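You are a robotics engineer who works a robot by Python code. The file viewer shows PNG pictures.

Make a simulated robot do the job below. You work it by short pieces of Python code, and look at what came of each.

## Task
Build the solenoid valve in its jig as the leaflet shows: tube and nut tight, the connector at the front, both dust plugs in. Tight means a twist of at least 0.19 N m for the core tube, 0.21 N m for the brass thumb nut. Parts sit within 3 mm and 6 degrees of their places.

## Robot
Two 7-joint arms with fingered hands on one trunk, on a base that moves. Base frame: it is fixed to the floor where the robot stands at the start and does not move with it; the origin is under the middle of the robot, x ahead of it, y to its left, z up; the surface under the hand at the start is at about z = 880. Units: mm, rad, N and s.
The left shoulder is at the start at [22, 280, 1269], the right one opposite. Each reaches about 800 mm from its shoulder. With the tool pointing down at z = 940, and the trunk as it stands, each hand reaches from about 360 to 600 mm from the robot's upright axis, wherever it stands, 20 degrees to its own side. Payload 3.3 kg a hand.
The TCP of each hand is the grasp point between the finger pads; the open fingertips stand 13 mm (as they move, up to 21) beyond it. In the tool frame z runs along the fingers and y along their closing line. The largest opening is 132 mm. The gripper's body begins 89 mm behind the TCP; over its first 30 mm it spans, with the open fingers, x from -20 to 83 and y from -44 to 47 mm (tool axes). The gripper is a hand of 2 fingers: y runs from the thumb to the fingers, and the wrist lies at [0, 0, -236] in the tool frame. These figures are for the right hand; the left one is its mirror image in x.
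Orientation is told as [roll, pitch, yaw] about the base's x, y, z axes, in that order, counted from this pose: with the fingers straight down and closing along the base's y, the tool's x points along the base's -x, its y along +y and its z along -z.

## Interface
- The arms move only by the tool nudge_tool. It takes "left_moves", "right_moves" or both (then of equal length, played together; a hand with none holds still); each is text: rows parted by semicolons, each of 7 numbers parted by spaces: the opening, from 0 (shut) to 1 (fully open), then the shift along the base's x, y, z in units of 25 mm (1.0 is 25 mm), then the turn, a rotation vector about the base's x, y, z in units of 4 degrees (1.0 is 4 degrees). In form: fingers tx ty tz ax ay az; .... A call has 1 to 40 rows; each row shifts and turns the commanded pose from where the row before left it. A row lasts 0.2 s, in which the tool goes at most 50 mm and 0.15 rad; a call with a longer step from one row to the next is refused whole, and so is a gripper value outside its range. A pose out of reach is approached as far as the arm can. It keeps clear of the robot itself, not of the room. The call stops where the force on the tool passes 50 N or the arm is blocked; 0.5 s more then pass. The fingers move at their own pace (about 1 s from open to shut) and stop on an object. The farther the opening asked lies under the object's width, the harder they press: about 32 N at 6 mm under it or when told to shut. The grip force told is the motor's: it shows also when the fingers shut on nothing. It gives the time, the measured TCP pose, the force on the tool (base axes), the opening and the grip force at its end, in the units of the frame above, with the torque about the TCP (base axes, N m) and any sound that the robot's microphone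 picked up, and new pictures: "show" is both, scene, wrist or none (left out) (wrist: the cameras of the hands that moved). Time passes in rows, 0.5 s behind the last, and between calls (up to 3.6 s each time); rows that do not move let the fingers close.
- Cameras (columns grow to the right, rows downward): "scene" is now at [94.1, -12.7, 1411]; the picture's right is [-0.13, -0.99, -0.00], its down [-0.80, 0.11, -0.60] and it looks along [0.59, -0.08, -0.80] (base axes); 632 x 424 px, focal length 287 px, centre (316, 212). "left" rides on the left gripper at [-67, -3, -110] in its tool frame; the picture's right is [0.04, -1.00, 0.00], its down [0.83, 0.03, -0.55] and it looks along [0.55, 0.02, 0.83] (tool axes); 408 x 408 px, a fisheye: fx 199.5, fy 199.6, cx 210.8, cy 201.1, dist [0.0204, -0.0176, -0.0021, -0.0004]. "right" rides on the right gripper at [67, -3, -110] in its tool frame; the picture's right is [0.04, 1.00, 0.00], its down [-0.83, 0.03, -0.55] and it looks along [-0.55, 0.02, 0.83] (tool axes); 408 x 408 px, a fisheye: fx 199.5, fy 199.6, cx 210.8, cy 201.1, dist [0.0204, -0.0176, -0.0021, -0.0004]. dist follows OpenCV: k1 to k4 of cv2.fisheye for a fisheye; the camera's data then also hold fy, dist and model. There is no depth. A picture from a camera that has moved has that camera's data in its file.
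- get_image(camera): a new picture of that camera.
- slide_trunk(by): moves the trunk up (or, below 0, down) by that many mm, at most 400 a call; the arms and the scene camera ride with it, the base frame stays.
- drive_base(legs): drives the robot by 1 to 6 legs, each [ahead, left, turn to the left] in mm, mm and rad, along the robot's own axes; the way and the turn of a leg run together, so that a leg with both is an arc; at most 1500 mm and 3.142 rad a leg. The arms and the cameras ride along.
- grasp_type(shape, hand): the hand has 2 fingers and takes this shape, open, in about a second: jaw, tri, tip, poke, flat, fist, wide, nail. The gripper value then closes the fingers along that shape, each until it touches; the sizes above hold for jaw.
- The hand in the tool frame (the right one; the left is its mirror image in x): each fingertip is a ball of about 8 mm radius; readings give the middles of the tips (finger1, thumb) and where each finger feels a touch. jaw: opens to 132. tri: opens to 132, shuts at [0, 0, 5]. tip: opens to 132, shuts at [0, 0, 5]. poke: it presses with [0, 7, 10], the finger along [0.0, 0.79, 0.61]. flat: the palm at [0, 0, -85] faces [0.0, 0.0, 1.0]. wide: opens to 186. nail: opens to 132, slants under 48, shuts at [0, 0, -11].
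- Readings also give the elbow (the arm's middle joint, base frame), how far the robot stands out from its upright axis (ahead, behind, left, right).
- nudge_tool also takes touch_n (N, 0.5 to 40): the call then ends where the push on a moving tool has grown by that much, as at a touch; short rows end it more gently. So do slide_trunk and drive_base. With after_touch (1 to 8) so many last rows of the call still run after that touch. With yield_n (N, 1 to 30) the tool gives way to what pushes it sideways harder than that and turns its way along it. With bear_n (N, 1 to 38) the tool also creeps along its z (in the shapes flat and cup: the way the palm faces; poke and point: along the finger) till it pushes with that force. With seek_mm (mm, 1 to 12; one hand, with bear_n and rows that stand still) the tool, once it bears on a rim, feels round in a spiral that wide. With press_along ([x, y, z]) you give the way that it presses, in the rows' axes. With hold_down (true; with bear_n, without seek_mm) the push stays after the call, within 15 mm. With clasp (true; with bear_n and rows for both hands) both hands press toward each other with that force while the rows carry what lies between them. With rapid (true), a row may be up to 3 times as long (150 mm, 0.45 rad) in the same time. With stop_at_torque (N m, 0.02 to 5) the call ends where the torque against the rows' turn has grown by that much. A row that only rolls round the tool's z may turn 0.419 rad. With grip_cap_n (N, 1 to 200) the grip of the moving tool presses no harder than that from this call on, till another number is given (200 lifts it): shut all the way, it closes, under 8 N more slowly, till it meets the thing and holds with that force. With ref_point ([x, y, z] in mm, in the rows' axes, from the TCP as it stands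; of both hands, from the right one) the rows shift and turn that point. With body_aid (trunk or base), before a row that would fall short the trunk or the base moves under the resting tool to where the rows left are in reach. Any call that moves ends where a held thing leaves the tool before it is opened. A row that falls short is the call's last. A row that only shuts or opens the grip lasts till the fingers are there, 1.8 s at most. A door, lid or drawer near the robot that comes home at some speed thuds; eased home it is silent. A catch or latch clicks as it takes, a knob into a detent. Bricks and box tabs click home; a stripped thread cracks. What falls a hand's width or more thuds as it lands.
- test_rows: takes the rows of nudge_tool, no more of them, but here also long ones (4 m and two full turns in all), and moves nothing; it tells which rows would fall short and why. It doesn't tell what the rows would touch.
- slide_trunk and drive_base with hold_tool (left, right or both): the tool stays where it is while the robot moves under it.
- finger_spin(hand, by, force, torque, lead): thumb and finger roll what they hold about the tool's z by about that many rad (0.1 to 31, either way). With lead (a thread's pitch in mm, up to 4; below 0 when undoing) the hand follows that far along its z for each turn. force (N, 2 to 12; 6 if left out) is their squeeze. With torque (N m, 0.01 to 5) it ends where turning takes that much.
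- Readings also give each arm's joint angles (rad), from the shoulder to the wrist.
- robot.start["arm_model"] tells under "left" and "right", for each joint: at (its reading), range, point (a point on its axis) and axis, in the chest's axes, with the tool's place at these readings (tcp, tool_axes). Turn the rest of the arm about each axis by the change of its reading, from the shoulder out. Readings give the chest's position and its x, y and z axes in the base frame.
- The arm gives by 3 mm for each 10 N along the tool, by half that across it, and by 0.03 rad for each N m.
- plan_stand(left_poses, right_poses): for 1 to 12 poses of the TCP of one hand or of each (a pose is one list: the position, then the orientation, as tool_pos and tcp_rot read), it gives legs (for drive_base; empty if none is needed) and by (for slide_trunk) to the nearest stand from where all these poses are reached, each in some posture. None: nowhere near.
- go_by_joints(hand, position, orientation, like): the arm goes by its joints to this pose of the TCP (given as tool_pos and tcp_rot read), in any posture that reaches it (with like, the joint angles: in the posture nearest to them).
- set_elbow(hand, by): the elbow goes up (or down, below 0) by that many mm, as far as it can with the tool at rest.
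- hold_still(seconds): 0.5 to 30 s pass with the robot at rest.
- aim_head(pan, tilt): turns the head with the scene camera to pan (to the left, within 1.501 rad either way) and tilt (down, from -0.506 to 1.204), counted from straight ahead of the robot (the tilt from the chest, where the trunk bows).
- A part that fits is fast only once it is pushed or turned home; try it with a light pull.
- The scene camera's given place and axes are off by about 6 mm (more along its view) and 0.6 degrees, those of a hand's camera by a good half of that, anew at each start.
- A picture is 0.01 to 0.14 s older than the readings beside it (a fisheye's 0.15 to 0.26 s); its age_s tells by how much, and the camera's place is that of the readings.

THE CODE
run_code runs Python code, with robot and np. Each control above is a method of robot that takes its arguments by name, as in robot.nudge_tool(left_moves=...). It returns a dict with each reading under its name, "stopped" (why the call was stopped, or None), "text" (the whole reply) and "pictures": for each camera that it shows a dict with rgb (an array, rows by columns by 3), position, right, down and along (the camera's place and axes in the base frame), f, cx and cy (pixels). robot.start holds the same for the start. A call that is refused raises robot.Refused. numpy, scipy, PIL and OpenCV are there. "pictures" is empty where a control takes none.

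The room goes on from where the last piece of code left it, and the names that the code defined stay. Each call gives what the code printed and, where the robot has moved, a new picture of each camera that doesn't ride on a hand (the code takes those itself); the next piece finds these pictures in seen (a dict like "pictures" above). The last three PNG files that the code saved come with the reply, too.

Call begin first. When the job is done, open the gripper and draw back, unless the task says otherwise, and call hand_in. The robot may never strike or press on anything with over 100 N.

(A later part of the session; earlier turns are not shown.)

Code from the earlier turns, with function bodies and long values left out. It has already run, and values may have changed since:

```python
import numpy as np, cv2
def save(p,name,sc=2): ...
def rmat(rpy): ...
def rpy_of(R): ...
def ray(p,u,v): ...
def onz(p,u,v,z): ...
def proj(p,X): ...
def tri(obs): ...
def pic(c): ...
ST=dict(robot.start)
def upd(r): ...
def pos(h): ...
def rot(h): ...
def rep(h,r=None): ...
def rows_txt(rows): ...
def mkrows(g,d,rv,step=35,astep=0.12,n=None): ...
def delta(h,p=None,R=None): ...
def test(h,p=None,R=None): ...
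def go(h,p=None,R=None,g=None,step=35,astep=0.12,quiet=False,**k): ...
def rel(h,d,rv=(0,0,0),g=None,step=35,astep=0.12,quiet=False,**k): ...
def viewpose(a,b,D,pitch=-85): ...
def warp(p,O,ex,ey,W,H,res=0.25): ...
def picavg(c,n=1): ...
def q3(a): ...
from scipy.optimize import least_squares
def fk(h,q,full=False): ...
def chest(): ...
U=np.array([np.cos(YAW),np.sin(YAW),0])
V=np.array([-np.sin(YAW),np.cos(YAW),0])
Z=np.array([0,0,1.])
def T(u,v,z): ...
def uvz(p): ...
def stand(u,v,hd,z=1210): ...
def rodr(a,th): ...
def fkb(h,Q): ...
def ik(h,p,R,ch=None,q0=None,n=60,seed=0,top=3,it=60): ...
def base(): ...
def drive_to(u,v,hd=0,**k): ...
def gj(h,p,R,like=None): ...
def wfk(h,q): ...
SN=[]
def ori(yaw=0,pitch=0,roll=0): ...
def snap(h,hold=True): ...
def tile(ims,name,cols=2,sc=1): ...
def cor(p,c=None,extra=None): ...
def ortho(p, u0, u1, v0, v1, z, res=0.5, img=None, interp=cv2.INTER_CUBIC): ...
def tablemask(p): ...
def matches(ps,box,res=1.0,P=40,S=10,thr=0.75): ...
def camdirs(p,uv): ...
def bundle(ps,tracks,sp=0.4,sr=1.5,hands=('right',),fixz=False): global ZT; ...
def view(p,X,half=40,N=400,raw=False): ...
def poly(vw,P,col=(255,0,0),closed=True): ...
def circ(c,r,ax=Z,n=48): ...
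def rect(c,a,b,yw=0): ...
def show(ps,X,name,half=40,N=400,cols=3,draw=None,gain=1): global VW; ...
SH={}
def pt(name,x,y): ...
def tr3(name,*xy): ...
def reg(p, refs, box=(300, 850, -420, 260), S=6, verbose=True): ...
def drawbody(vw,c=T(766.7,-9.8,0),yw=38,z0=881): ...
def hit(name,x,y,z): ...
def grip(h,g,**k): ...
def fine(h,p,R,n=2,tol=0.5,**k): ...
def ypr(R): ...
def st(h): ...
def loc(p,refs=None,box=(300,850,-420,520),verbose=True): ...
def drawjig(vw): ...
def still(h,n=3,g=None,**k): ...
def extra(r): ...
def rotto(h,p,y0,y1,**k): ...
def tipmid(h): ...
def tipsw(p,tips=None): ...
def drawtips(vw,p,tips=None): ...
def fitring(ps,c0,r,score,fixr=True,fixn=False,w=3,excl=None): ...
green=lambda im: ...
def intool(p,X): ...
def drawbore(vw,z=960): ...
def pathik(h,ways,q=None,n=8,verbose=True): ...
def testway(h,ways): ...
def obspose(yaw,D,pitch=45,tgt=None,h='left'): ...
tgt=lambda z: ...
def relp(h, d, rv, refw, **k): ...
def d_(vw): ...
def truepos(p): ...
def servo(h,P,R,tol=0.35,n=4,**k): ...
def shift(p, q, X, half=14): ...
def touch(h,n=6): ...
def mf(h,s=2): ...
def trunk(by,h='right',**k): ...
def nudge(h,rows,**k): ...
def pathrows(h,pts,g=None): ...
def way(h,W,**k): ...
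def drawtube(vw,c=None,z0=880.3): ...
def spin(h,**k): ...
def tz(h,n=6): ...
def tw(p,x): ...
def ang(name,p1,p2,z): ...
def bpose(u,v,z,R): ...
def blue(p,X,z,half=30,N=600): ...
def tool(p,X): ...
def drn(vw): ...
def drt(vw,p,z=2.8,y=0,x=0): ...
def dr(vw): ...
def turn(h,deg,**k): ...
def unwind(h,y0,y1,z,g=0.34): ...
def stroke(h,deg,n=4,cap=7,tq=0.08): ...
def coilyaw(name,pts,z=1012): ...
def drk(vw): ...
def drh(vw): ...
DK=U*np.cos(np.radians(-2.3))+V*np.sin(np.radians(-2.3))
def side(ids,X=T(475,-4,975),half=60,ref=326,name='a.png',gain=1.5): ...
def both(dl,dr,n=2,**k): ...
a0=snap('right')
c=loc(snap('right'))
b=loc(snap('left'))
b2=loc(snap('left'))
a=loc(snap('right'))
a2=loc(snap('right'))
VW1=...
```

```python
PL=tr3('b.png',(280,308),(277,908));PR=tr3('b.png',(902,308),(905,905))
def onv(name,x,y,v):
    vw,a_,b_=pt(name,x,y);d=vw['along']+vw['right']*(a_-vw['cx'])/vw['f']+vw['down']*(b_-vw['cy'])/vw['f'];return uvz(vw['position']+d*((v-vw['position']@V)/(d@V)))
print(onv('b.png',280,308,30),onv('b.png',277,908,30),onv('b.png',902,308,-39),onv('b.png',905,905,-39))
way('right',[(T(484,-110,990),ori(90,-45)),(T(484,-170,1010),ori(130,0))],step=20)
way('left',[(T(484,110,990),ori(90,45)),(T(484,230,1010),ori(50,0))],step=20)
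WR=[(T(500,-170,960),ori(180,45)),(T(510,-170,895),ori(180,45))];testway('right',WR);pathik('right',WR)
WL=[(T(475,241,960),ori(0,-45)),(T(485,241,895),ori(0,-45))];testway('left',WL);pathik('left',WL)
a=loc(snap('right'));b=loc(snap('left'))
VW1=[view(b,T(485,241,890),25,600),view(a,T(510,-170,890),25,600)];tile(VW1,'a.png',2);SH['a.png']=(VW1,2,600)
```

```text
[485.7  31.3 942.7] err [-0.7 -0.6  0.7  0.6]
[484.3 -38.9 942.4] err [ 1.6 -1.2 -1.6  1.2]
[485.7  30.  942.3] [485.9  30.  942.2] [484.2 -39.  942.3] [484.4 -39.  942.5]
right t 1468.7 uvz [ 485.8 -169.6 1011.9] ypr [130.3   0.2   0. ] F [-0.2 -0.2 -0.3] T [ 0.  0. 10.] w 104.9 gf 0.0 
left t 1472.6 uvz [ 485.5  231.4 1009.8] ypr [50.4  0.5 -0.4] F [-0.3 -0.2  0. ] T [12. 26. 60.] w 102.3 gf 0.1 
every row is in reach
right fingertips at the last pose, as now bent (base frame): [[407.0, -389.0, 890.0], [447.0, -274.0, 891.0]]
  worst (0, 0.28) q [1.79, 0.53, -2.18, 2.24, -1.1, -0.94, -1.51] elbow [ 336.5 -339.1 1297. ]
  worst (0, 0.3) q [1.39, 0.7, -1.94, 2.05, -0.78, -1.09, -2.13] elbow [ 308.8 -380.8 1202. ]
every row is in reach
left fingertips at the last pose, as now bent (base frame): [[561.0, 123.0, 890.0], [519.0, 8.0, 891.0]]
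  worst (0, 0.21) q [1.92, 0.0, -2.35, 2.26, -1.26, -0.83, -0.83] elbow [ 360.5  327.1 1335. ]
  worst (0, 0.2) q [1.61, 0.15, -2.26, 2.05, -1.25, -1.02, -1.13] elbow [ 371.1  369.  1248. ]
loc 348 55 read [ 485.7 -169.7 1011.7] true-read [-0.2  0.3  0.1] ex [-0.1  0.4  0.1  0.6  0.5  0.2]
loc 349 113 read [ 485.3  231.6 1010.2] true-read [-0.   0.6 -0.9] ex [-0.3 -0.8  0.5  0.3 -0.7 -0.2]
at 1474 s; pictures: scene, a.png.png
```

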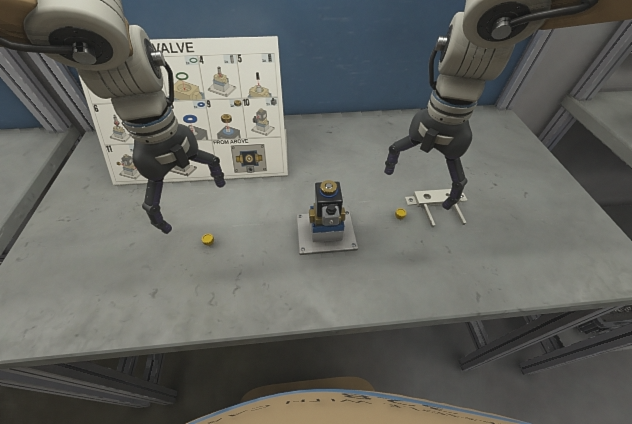

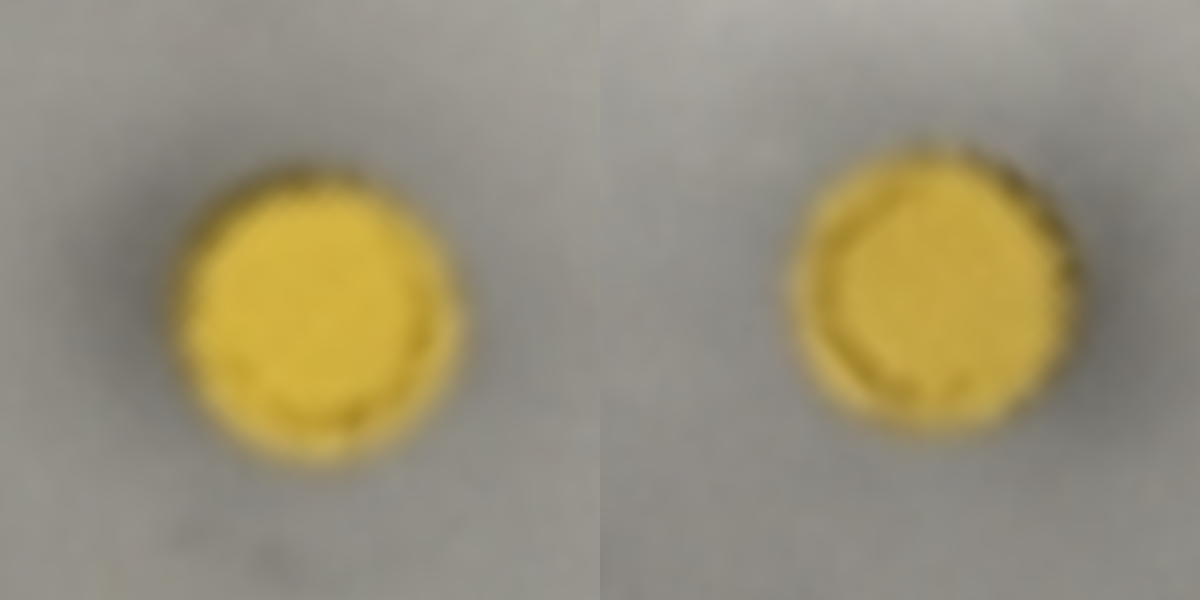

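```python
pl0=hit('a.png',318,322,897);pr0=hit('a.png',930,292,897);print(pl0,pr0)
A0,B0=a,b
way('left',[(T(485,245,960),ori(90,45)),(T(485,245,922),ori(90,45))],step=15)
s1=loc(snap('left'))
way('left',[(T(485,245,980),ori(90,45)),(T(480,241,990),ori(45,0)),(T(480,241,940),ori(0,-45))],step=20)
s2=loc(snap('left'))
way('right',[(T(505,-172,940),ori(180,45))],step=20)
s3=loc(snap('right'))
VW1=[view(s1,T(pl0[0],pl0[1],889),20,500),view(s2,T(pl0[0],pl0[1],897),20,500),view(B0,T(pl0[0],pl0[1],897),20,500),view(SN[317],T(pr0[0],pr0[1],889),20,500),view(s3,T(pr0[0],pr0[1],897),20,500),view(A0,T(pr0[0],pr0[1],897),20,500)];tile(VW1,'a.png',3);SH['a.png']=(VW1,3,500)
print(uvz(s1['position']))
```

```text
[484.6 240.8 897. ] [ 511.2 -173.9  897. ]
left t 1476.7 uvz [484.  247.  922.8] ypr [90.3 44.9  0.2] F [-0.2  0.2 -0.3] T [  4. -41.  10.] w 102.3 gf 0.0 
loc 350 24 read [484.  246.9 923.1] true-read [-0.5  0.7  0.7] ex [-0.4  0.5 -0.8 -0.3 -1.1  1.2]
left t 1483.7 uvz [481.1 241.4 940.6] ypr [ -0.6 -45.    0.1] F [ 0.   0.  -0.3] T [22. -3. 30.] w 102.3 gf 0.1 
loc 351 80 read [481.3 241.6 940.5] true-read [0.4 0.2 0.4] ex [-0.4 -0.3 -0.3  0.7  1.2  2.2]
right t 1486.7 uvz [ 503.7 -173.8  939.1] ypr [-180.    45.2   -0.1] F [ 0.   0.2 -0.3] T [ -3. -22. -30.] w 104.9 gf 0.1 
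loc 352 54 read [ 505.3 -174.4  938.8] true-read [ 0.5 -0.3  0.2] ex [ 0.2 -0.4 -0.1  1.2  0.8  0.4]
[488.  371.5 952.2]
at 1487 s; pictures: scene, a.png.png
```

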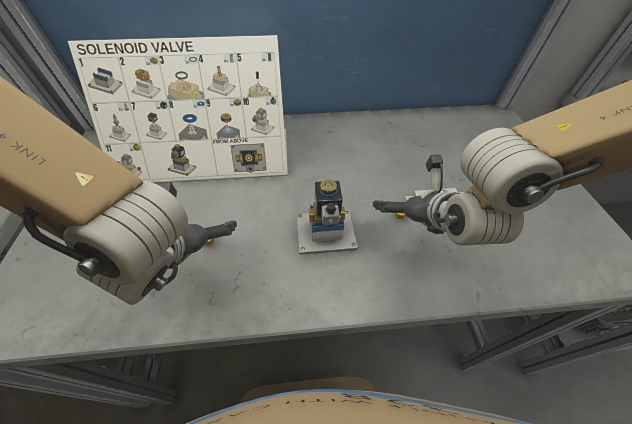

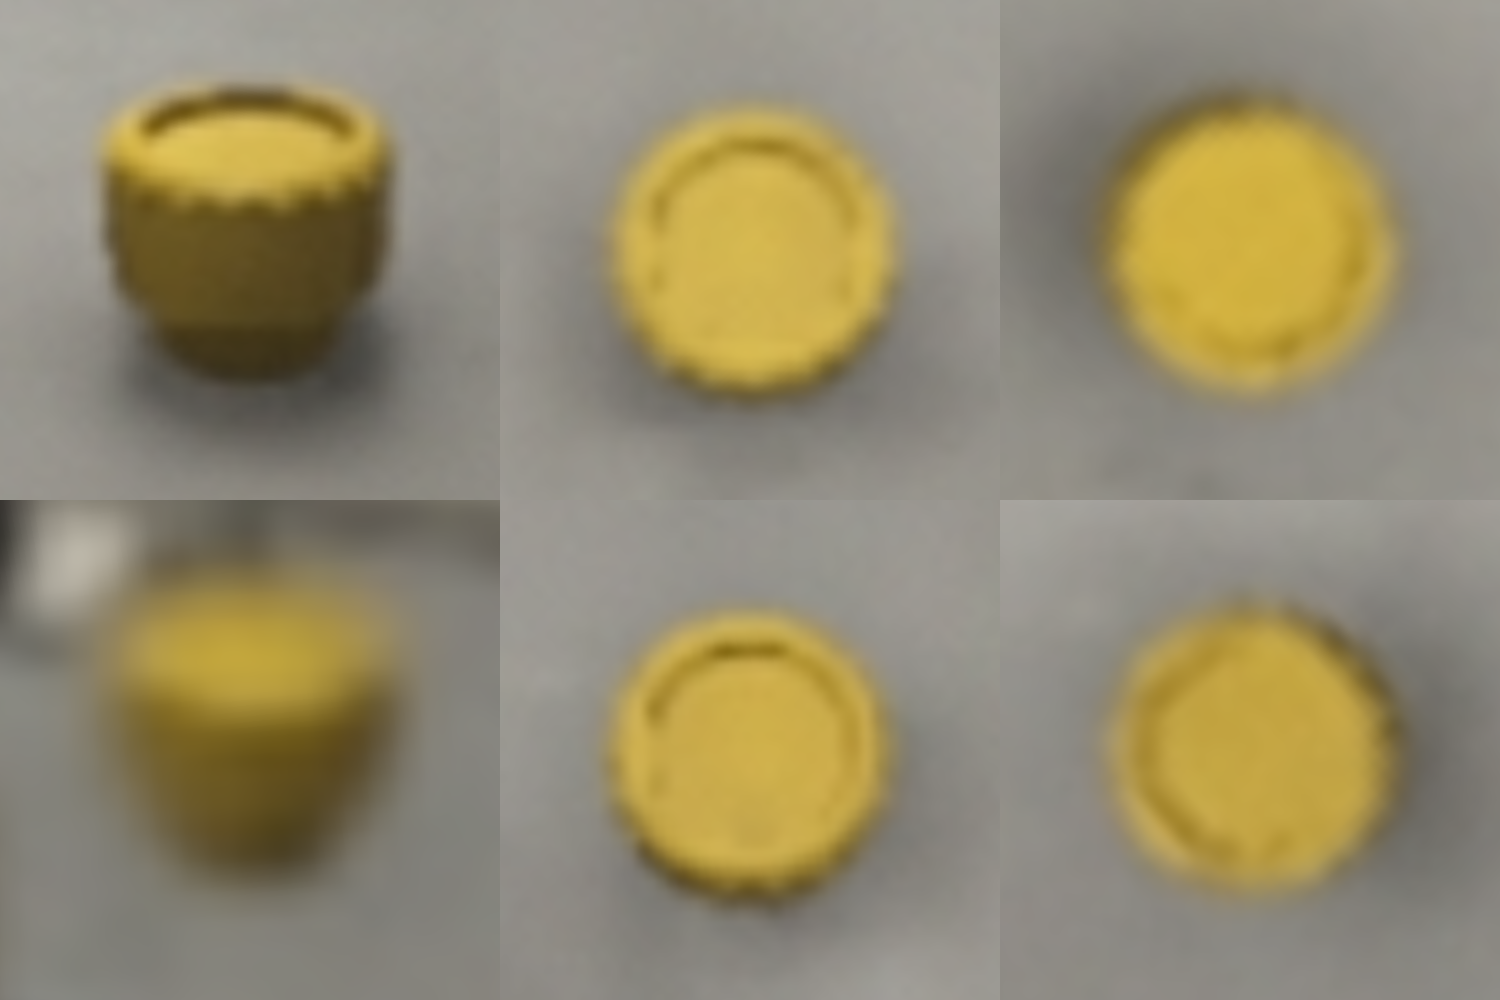

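```python
pl=uvz(tr3('a.png',(248,143),(753,246),(1254,250)));pr=uvz(tr3('a.png',(748,747),(1250,753),(250,650)))
print(hit('a.png',753,246,898.5),hit('a.png',748,747,898.5))
RL=ori(0,-45);RR1=ori(180,45)
ZG=893.3
def tcpfor(X,R): return X-R@np.array([0,0,4.6])
pl=hit('a.png',753,246,898.5);pr=hit('a.png',748,747,898.5)
grip('right',0.3);grip('left',0.3)
for h,P_,R_ in (('right',pr,RR1),('left',pl,RL)):
    tp=tcpfor(T(P_[0],P_[1],ZG),R_)
    go(h,tp+12*Z,R_,step=10,quiet=True,touch_n=3);go(h,tp,R_,step=3,quiet=True,touch_n=3);st(h)
def yel(p,X,z,half=25,N=500):
    vw=view(p,X,half,N);im=cv2.GaussianBlur(vw['rgb'].astype(np.float32),(0,0),1.5)
    s=(im[...,0]+im[...,1])/2-im[...,2];m=(s>0.5*np.percentile(s,95)).astype(np.uint8)
    c=max(cv2.findContours(m,cv2.RETR_EXTERNAL,cv2.CHAIN_APPROX_NONE)[0],key=len)
    P=np.array([uvz(onz(vw,x,y,z)) for x,y in c[::3,0]])[:,:2]
    return least_squares(lambda x:np.linalg.norm(P-x[:2],axis=1)-x[2],[*P.mean(0),10],loss='soft_l1',f_scale=0.3).x
def chk():
    out=[];vs=[]
    for h,P_ in (('left',pl),('right',pr)):
        p=snap(h);o=yel(p,T(*P_),898);tm=uvz(np.mean(tipsw(p),0));print(h,'plug',o,'tipmid',tm,'d',o[:2]-tm[:2],ZG-tm[2]);out.append((o[:2]-tm[:2],ZG-tm[2]))
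        vw=view(p,T(*P_),35,600);drawtips(vw,p);vs.append(vw)
    tile(vs,'a.png',2);return out
o=chk()
```

```text
[484.7 240.6 898.1] err [-0.1  0.6 -0.8 -0.7  1.   0.8]
[ 511.2 -173.8  897.8] err [ 1.9  1.2 -2.1 -1.6  0.5 -0. ]
[484.6 240.5 898.5] [ 511.1 -173.7  898.5]
right w 37.9 gf 0.0 tips [[0.2, 26.6, 5.5], [0.1, -29.1, 4.5]] F [0.7, -0.1, 0.8] None
left w 38.2 gf 0.0 tips [[-0.3, 26.1, 5.2], [0.3, -28.5, 4.6]] F [-0.5, 0.0, 0.7] None
right t 1493.9 uvz [ 509.4 -174.7  896. ] ypr [179.8  45.1  -0.1] F [-0.4  0.5 -0.3] T [-16.  16.  20.] w 37.7 gf 0.0 
left t 1496.8 uvz [482.6 239.4 895.7] ypr [ -0.2 -44.9   0.2] F [-0.1 -0.9  0.1] T [19.  7. 30.] w 38.8 gf 0.1 
left plug [484.1 240.3  11.3] tipmid [485.9 239.  893.1] d [-1.8  1.3] 0.23374496652661492
right plug [ 510.2 -172.9   11.2] tipmid [ 513.  -173.3  892.3] d [-2.9  0.5] 1.021858251833578
at 1498 s; pictures: scene, a.png.png
```

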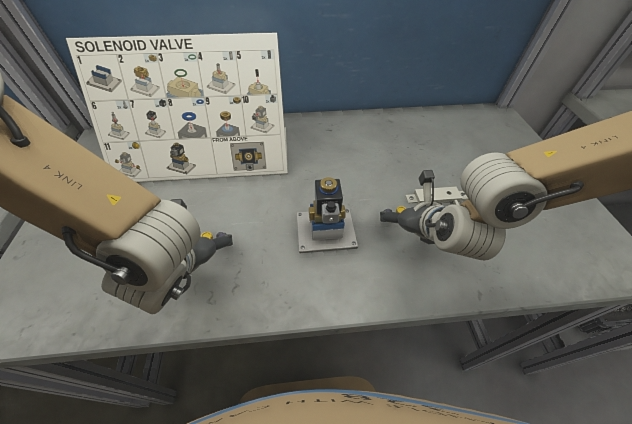

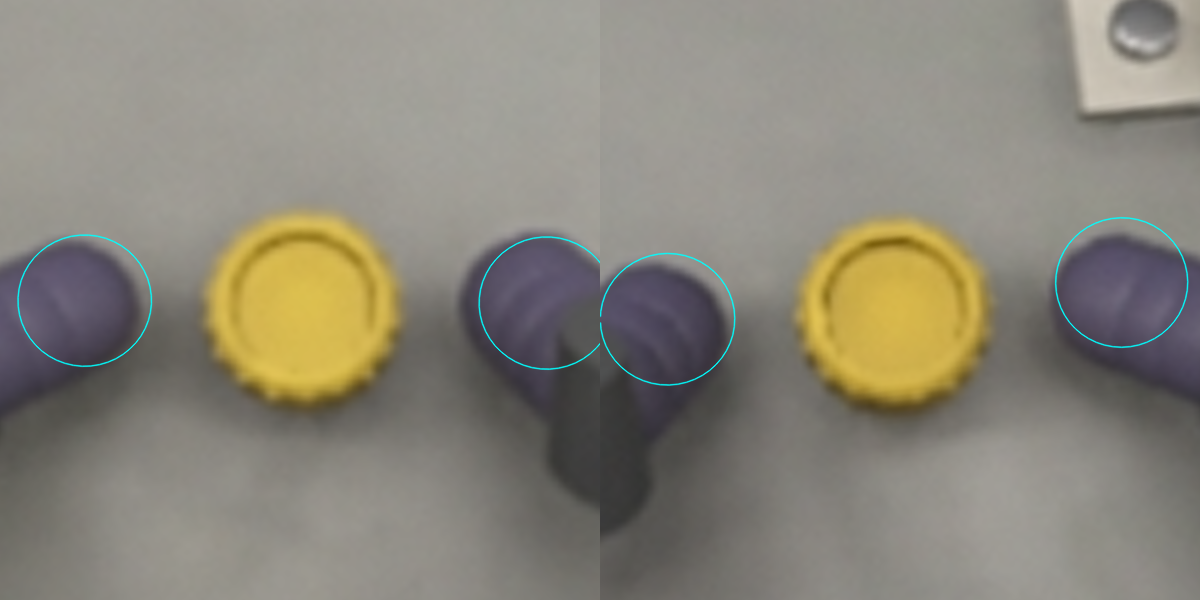

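```python
rel('left',-1.8*U+0.3*V+0.3*Z,quiet=True);rel('right',-1.7*U+0.8*Z,quiet=True)
o=chk()
```

```text
left plug [485.  240.4  11.3] tipmid [482.6 240.6 893.6] d [ 2.3 -0.2] -0.2662550334733851
right plug [ 510.  -173.9   11.3] tipmid [ 510.4 -172.7  893.2] d [-0.4 -1.2] 0.12185825183360066
at 1500 s; pictures: scene, a.png.png
```

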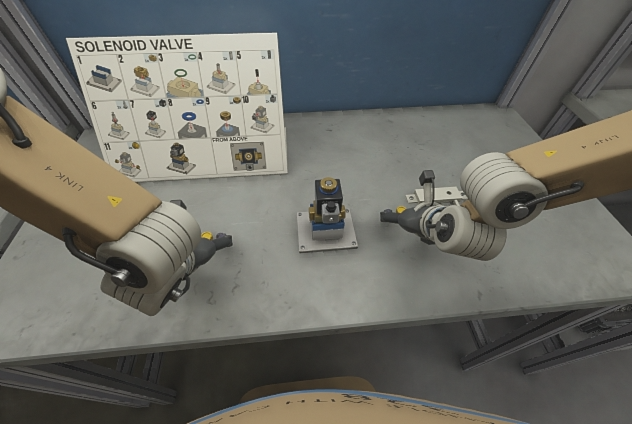

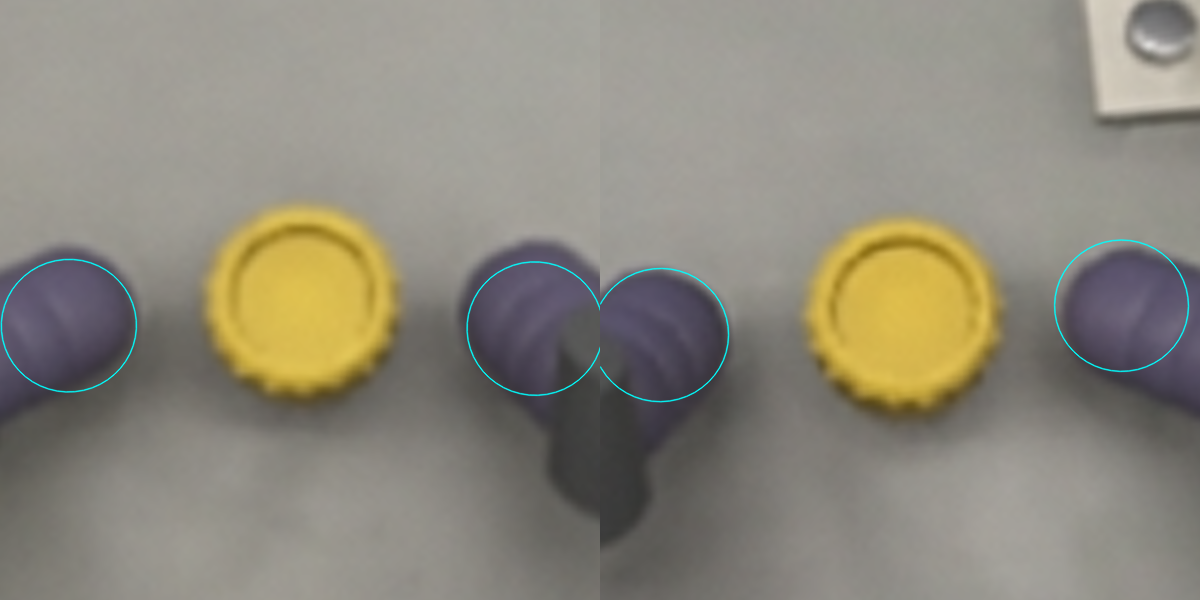

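```python
PK={}
for h in ('right','left'):
    still(h,8,g=0,grip_cap_n=7);m=touch(h,5);PK[h]=(pos(h),rot(h),m);st(h)
    rel(h,25*Z,step=6,quiet=True);touch(h,4)
vs=[]
for h in ('left','right'):
    p=snap(h);vs.append(view(p,tw(p,[0,0,4.6]),30,600))
tile(vs,'a.png',2)
```

```text
t 1503.9 touch [[0.32, 12.08, 4.64], [-0.04, -10.42, 4.92]] n 5 w 17.8 tips [[0.1, 18.9, 4.7], [0.1, -16.1, 4.9]]
right t 1503.9 uvz [ 506.7 -173.9  896.6] ypr [179.8  45.1  -0.1] F [ 0.4 -0.4 -0.5] T [-38.  18. -10.] w 17.8 gf 6.3 
t 1507.3 touch [[0.18, 11.98, 5.08], [-0.05, -10.22, 4.98]] n 4 w 17.8 tips [[0.1, 18.9, 4.7], [0.1, -16.1, 4.9]]
t 1511.4 touch [[-0.96, 11.98, 4.6], [-0.96, -11.04, 5.22]] n 5 w 19.8 tips [[-0.3, 17.1, 5.3], [0.6, -16.6, 3.7]]
left t 1511.4 uvz [479.5 241.2 896.4] ypr [ -0.2 -44.9   0.1] F [-0.4 -0.4 -0.1] T [13. -6.  0.] w 19.8 gf 7.3 
t 1514.2 touch [[-0.65, 12.1, 4.75], [-0.8, -10.62, 4.82]] n 4 w 19.8 tips [[-0.3, 17.1, 5.3], [0.6, -16.6, 3.7]]
at 1515 s; pictures: scene, a.png.png
```

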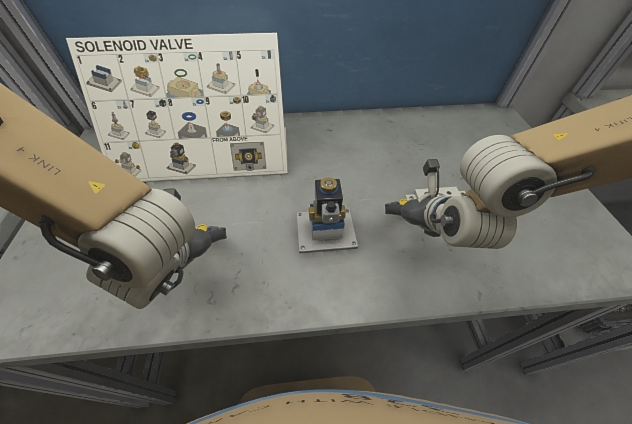

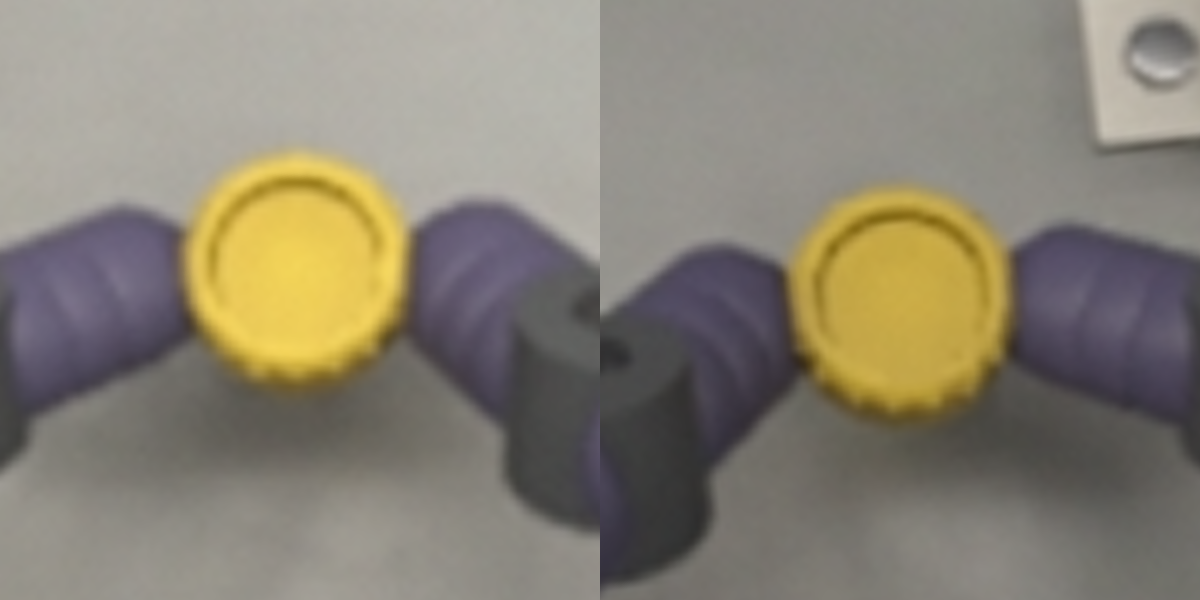

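```python
RIr=ori(88.8,-45);RIl=ori(88.8,45)
DP=np.cos(np.radians(-1.2))*V-np.sin(np.radians(-1.2))*U
PRp=T(484.3,-39,942.4);PLp=T(485.7,31,942.4)
def tcp2(X,R,y=0.8): return X-R@np.array([0,y,4.8])
way('right',[(T(495,-160,960),ori(170,35)),(T(490,-140,965),ori(130,0)),(T(484,-110,960),RIr),(tcp2(PRp-24*DP,RIr),RIr)],step=12,astep=0.08)
touch('right',3)
way('left',[(T(485,220,960),ori(10,-35)),(T(485,170,965),ori(50,0)),(T(486,110,960),RIl),(tcp2(PLp+24*DP,RIl),RIl)],step=12,astep=0.08)
touch('left',3)
def look(name='a.png',half=28):
    vs=[]
    for h,P_ in (('left',PLp),('right',PRp)):
        p=loc(snap(h));vw=view(p,P_,half,700);vw['rgb']=(255*(vw['rgb']/255.)**(1/1.3)).astype(np.uint8);poly(vw,circ(P_,8.5,DP))
        s=1 if h=='left' else -1
        c=np.mean(tipsw(p),0)+p['dT'];dist=(c-P_)@DP*s;print(h,'tipmid',uvz(c),'dist',round(dist,1))
        poly(vw,circ(P_+s*DP*(dist+5.2),11.15,DP),(0,255,0));poly(vw,circ(P_+s*DP*(dist-5.5),11.15,DP),(0,255,255));vs.append(vw)
    tile(vs,name,2);SH[name]=(vs,2,700)
look()
```

```text
right t 1524.6 uvz [484.6 -67.4 944.6] ypr [ 88.9 -45.1   0.1] F [-0.3  0.1 -0.3] T [22. 29.  0.] w 18.4 gf 6.6 
t 1526.0 touch [[-0.03, 11.87, 5.0], [0.3, -9.67, 4.73]] n 3 w 18.3 tips [[0.1, 18.9, 4.7], [0.1, -16.1, 4.9]]
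left t 1535.4 uvz [484.   56.4 944.6] ypr [88.8 45.   0.1] F [-0.9  0.   0.8] T [13. -6. 50.] w 19.6 gf 6.5 
t 1536.2 touch [[-1.03, 11.63, 5.0], [-1.03, -9.97, 5.1]] n 3 w 19.6 tips [[-0.3, 17.1, 5.3], [-0.7, -15.9, 3.1]]
loc 359 12 read [483.8  56.8 944.2] true-read [-0.6  0.6 -0.8] ex [-0.5 -0.8 -0.4  0.4 -1.   0.2]
left tipmid [481.9  55.4 939.4] dist 24.3
loc 360 20 read [484.2 -66.3 945.2] true-read [-0.6  0.6  0.3] ex [ 0.4  0.3  0.5 -1.1  1.2 -0.3]
right tipmid [481.7 -61.7 942.4] dist 22.7
at 1537 s; pictures: scene, a.png.png
```

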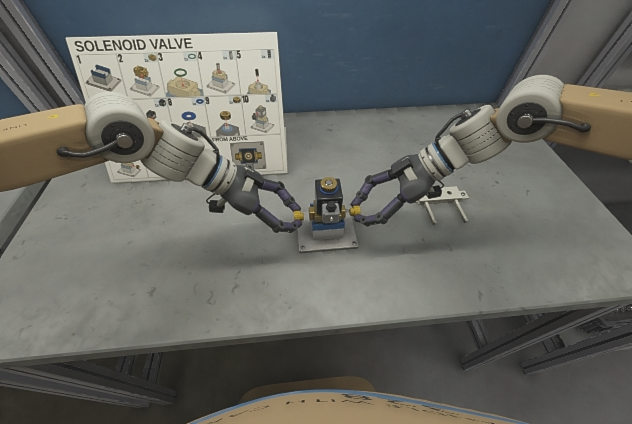

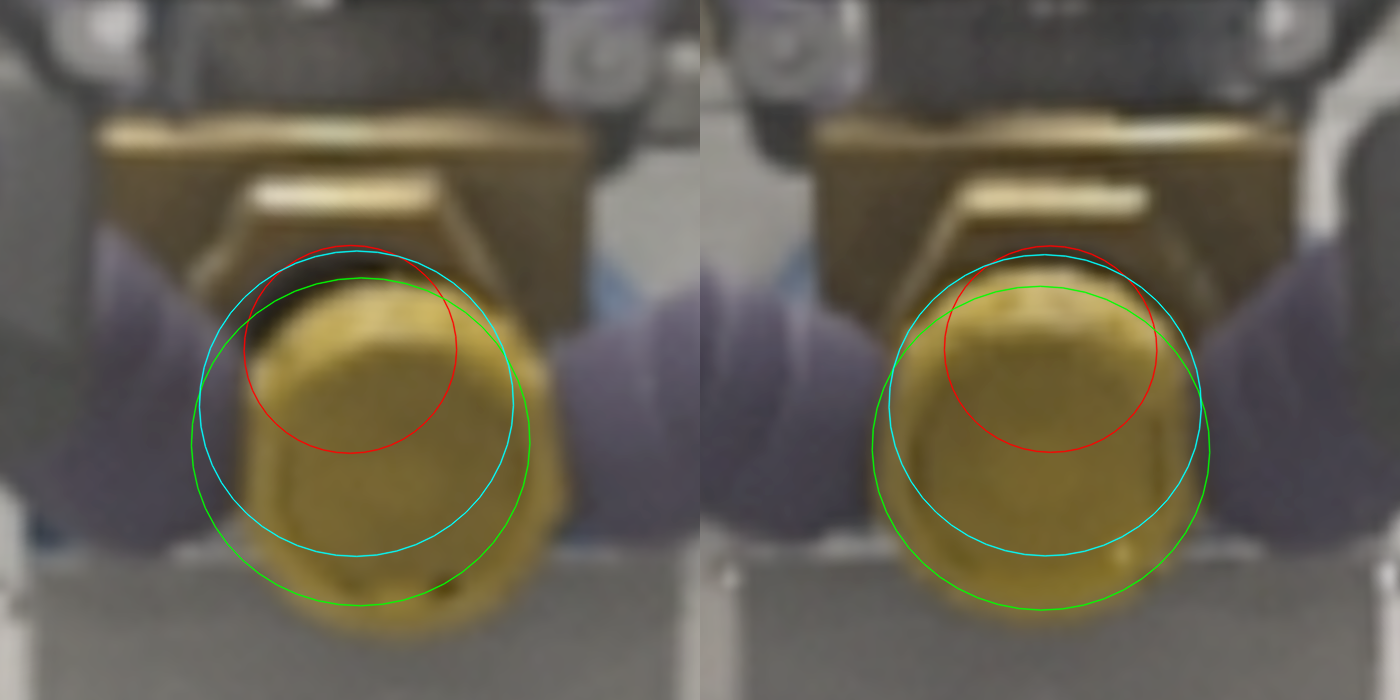

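```python
rel('left',3.3*U+2.0*Z-8*DP,step=2,quiet=True,touch_n=2);st('left')
rel('right',0.3*U+0.8*Z+6.5*DP,step=2,quiet=True,touch_n=2);st('right')
look()
```

```text
left t 1538.6 uvz [488.1  50.1 947.5] ypr [89.1 45.1  0.1] F [-0.3 -0.6 -0.1] T [  3.  22. -10.] w 19.6 gf 7.4 
right t 1539.8 uvz [484.4 -59.5 946.9] ypr [ 88.8 -44.9   0.1] F [ 0.1 -0.2 -1.7] T [ 0.  0. 10.] w 18.3 gf 6.4 
loc 361 13 read [488.   50.2 947.5] true-read [-0.4  0.4 -0. ] ex [-0.3 -0.1 -0.4 -0.3 -1.1  1.4]
left tipmid [486.5  48.5 944.1] dist 17.5
loc 362 22 read [484.6 -59.6 946.8] true-read [-0.3  0.3 -0.6] ex [ 0.2 -0.5  0.4 -0.   0.7 -0.7]
right tipmid [482.6 -55.6 942.1] dist 16.6
at 1541 s; pictures: scene, a.png.png
```

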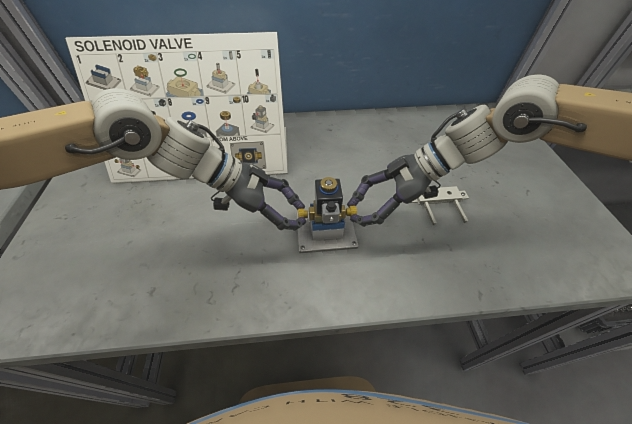

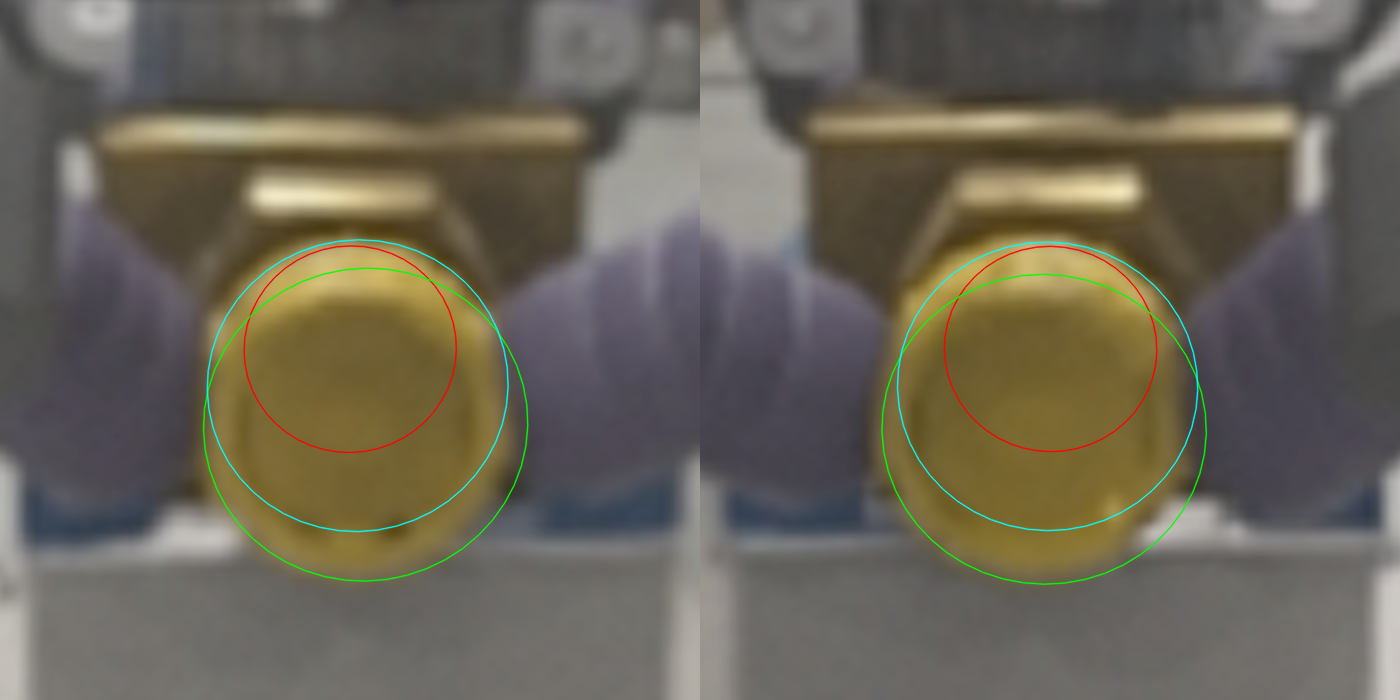

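```python
still('right',2,g=0,grip_cap_n=12);still('left',2,g=0,grip_cap_n=12)
rel('right',0.7*U+1*DP,quiet=True)
rel('right',11*DP,step=1,quiet=True,touch_n=3);st('right');touch('right',2)
rel('left',-12*DP,step=1,quiet=True,touch_n=3);st('left');touch('left',2)
look()
```

```text
!! stopped in row 7 (right hand): the force on the tool changed by as much as was asked; the commanded pose now lies on the row's line, as far along as the tool got
right t 1544.2 uvz [486.1 -56.  947.4] ypr [ 88.9 -44.9   0.1] F [-1.  -1.7 -0.5] T [ -6. -13.  40.] w 17.5 gf 11.4 stopped in row 7 (right hand): the force on the tool changed by as much as was asked; the commanded pose now lies on the row's line, as far along as the tool got
t 1544.9 touch [[0.0, 13.1, 5.25], [0.15, -9.2, 3.8]] n 2 w 17.7 tips [[0.1, 18.9, 4.7], [-0.3, -15.5, 4.2]]
!! stopped in row 8 (left hand): the force on the tool changed by as much as was asked; the commanded pose now lies on the row's line, as far along as the tool got
left t 1547.0 uvz [487.8  45.2 947.9] ypr [88.8 45.   0.1] F [ 1.   0.2 -0.1] T [ 29. -22.  20.] w 18.8 gf 12.4 stopped in row 8 (left hand): the force on the tool changed by as much as was asked; the commanded pose now lies on the row's line, as far along as the tool got
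t 1547.5 touch [[-0.9, 11.1, 6.8], [-0.9, -9.75, 5.15]] n 2 w 18.8 tips [[0.2, 16.1, 5.9], [-0.7, -15.9, 3.1]]
loc 363 14 read [487.7  45.2 947.9] true-read [-0.7 -0.3 -0.1] ex [-0.6 -0.1  0.3 -0.8 -0.4 -0.5]
left tipmid [486.1  41.7 944.3] dist 10.7
loc 364 24 read [485.6 -55.9 947.1] true-read [0.8 0.8 0.5] ex [-0.6  0.6  0.7 -0.6 -1.1 -0.1]
right tipmid [485.5 -51.  945.1] dist 12.0
at 1549 s; pictures: scene, a.png.png
```

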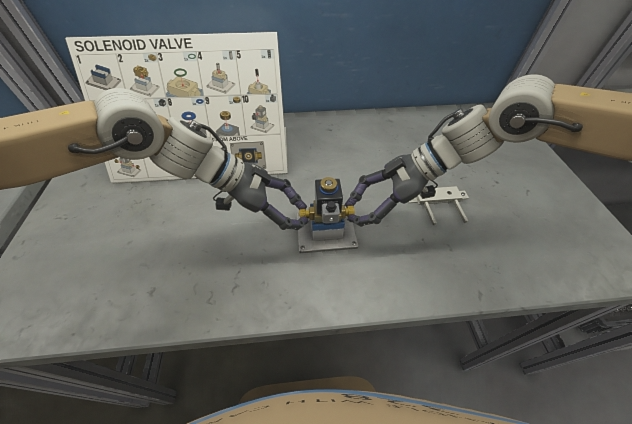

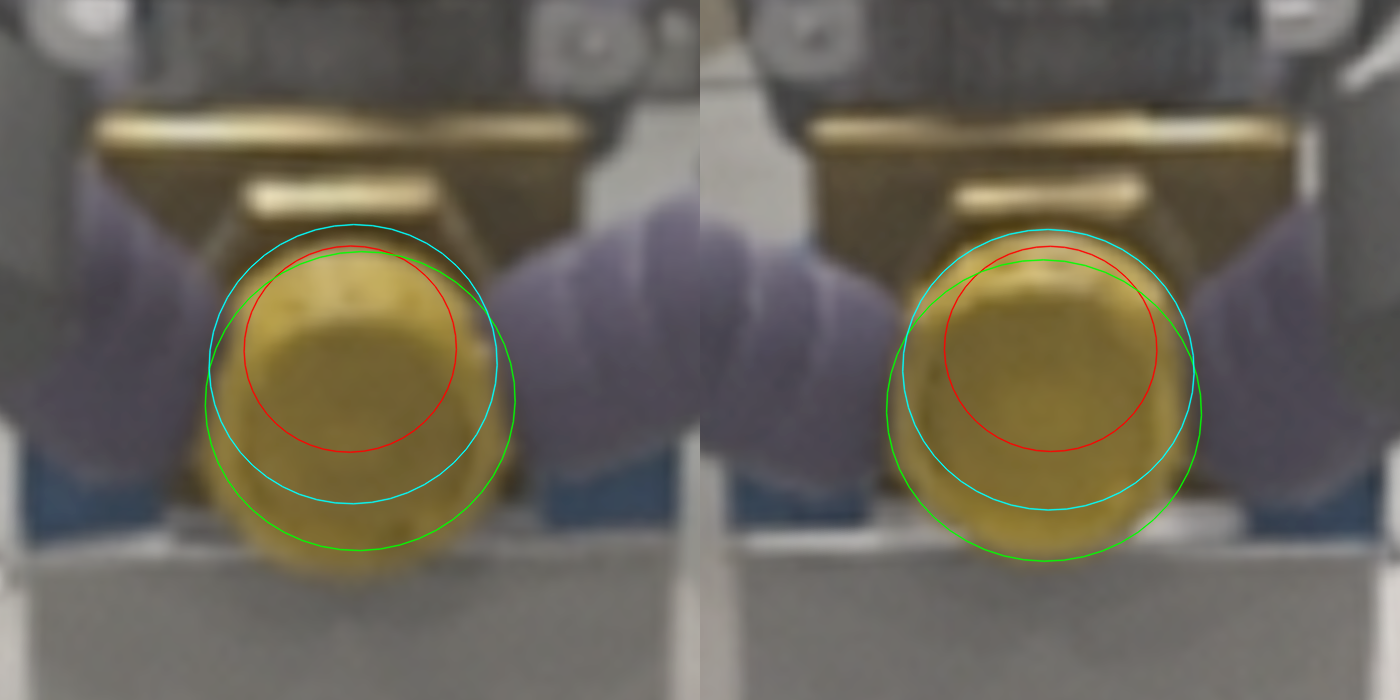

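```python
still('right',3,g=0,grip_cap_n=22);touch('right',3);st('right')
for i in range(4):
    rel('right',1.5*DP-(0.3*Z if i<2 else 0),step=0.75,quiet=True);f_=mf('right',0.6);st('right');print('    ',ST['right_touch'])
    if -f_[1]>8: break
look()
```

```text
t 1550.1 touch [[0.07, 13.3, 5.07], [-0.07, -10.17, 3.5]] n 3 w 17.5 tips [[0.5, 17.2, 4.7], [-0.3, -15.5, 4.2]]
right t 1550.1 uvz [485.5 -55.7 947. ] ypr [ 88.9 -45.1   0.1] F [-0.1 -1.9 -0.6] T [-12. -26.   0.] w 17.5 gf 21.7 
mean F [0.33, -2.97, 0.82]
right t 1551.5 uvz [486.4 -52.9 946.7] ypr [ 88.9 -45.1   0.1] F [ 0.2 -2.4  1. ] T [ 10. -28. -10.] w 17.6 gf 22.1 
     [[-0.4, 13.3, 4.9], [0.0, -9.7, 4.3]]
mean F [-1.28, -4.07, 1.05]
right t 1552.7 uvz [487.  -53.4 946.2] ypr [ 88.9 -45.1   0.1] F [-0.8 -4.2  0.9] T [34. 23. 60.] w 17.7 gf 21.9 
     [[0.3, 12.5, 5.1], [-0.2, -8.9, 4.2]]
mean F [-0.69, -5.07, 0.87]
right t 1554.0 uvz [485.6 -52.8 946.1] ypr [ 88.9 -45.1   0.2] F [-0.5 -5.9  0.9] T [ 22.  -3. -20.] w 17.7 gf 21.9 
     [[-0.1, 13.0, 4.5], [0.6, -10.7, 3.8]]
mean F [-1.42, -6.45, 1.41]
right t 1555.0 uvz [485.  -52.  945.6] ypr [ 88.9 -45.1   0.2] F [-1.2 -6.7  0.5] T [-3.  9. 40.] w 17.5 gf 21.5 
     [[0.1, 12.9, 4.7], [-0.4, -8.7, 3.2]]
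loc 365 11 read [487.5  45.2 948. ] true-read [-0.7 -0.2 -0.1] ex [-0.6 -0.1  0.3 -0.6 -0.7 -0.3]
left tipmid [485.9  41.8 944.5] dist 10.8
loc 366 21 read [484.9 -51.9 945.6] true-read [-0.2  0.1 -0.4] ex [ 0.2 -0.4  0.2 -0.3 -0.1  0.2]
right tipmid [483.8 -48.6 941.6] dist 9.6
at 1556 s; pictures: scene, a.png.png
```

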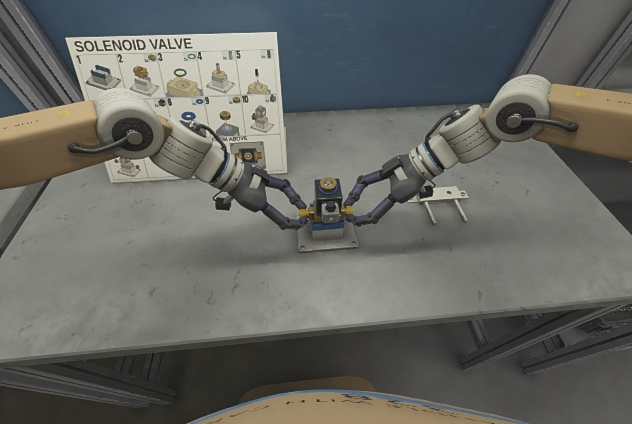

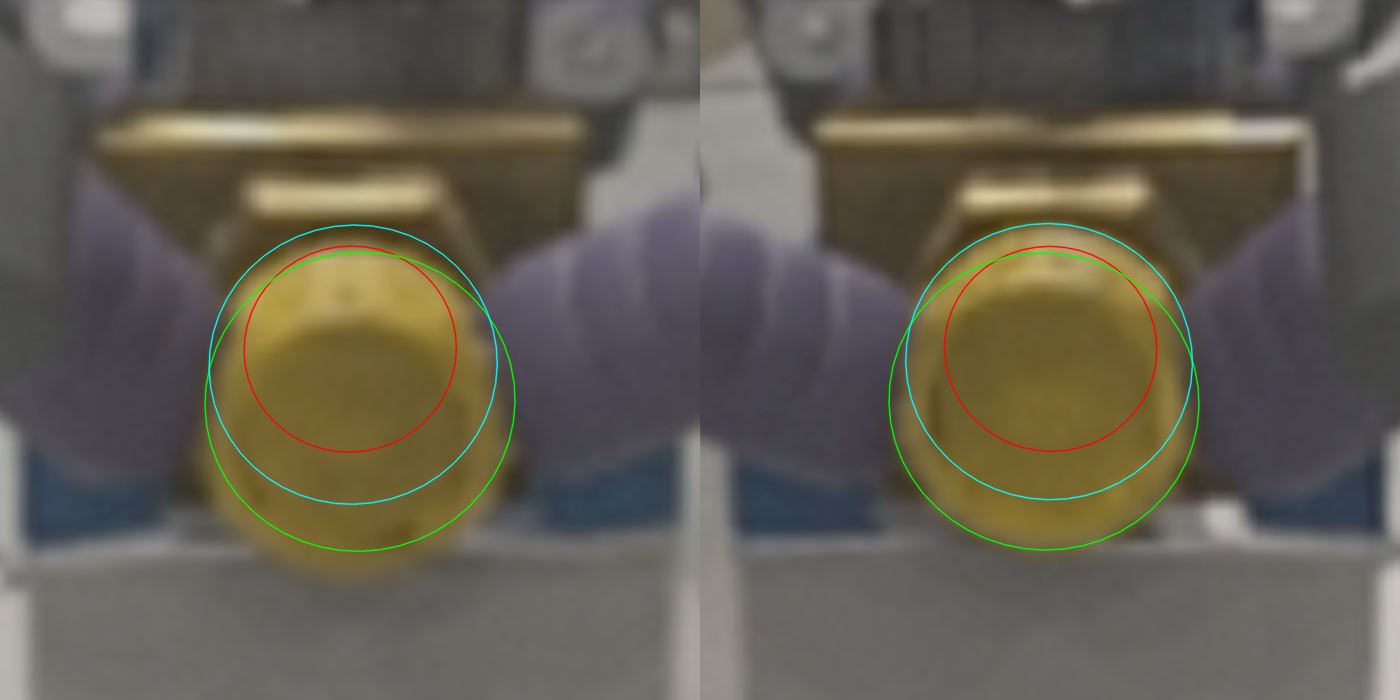

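```python
for i in range(4):
    rel('right',1.5*DP,step=0.75,quiet=True);f_=mf('right',0.6);st('right');print('    ',ST['right_touch'])
    if -f_[1]>9.5: break
look()
s=robot.get_image(camera='scene')['pictures']['scene'] if True else None
im=s['rgb'];c=proj(s,T(485,-4,943));print(c)
x0,y0=int(c[0]),int(c[1]);crop=cv2.resize(im[y0-25:y0+25,x0-45:x0+45],None,fx=12,fy=12,interpolation=cv2.INTER_CUBIC);save(crop,'b.png')
```

```text
mean F [-1.88, -6.91, 1.08]
right t 1557.4 uvz [487.2 -49.6 945.5] ypr [ 88.8 -45.   -0. ] F [-1.6 -7.2  0.1] T [-54.   2.  70.] w 18.2 gf 22.0 
     [[0.1, 13.8, 5.0], [-0.2, -9.7, 3.7]]
mean F [-0.86, -8.08, 0.26]
right t 1558.5 uvz [487.1 -49.6 945.5] ypr [ 88.9 -44.9   0.2] F [-1.  -9.3 -0.6] T [-40. -36.  40.] w 18.0 gf 22.2 
     [[-0.4, 13.0, 5.5], [-0.3, -9.9, 3.8]]
mean F [-1.27, -12.24, 0.47]
right t 1559.7 uvz [487.  -49.3 945.4] ypr [ 88.9 -44.8   0.1] F [ -0.7 -12.3   0.1] T [-22.   3. 170.] w 18.4 gf 22.2 
     [[-0.8, 13.2, 6.1], [-0.2, -10.4, 4.0]]
loc 367 12 read [487.5  45.1 948. ] true-read [-0.6 -0.2 -0.2] ex [-0.6 -0.2  0.3 -0.4 -0.3 -0.5]
left tipmid [486.1  41.6 944.3] dist 10.6
loc 368 25 read [486.9 -49.2 945.4] true-read [ 0.6  0.3 -1. ] ex [-0.4 -0.9  0.5  0.1 -1.3  0.3]
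right tipmid [487.3 -45.2 940.9] dist 6.1
[328.5 219.1]
at 1561 s; pictures: scene, a.png.png
```

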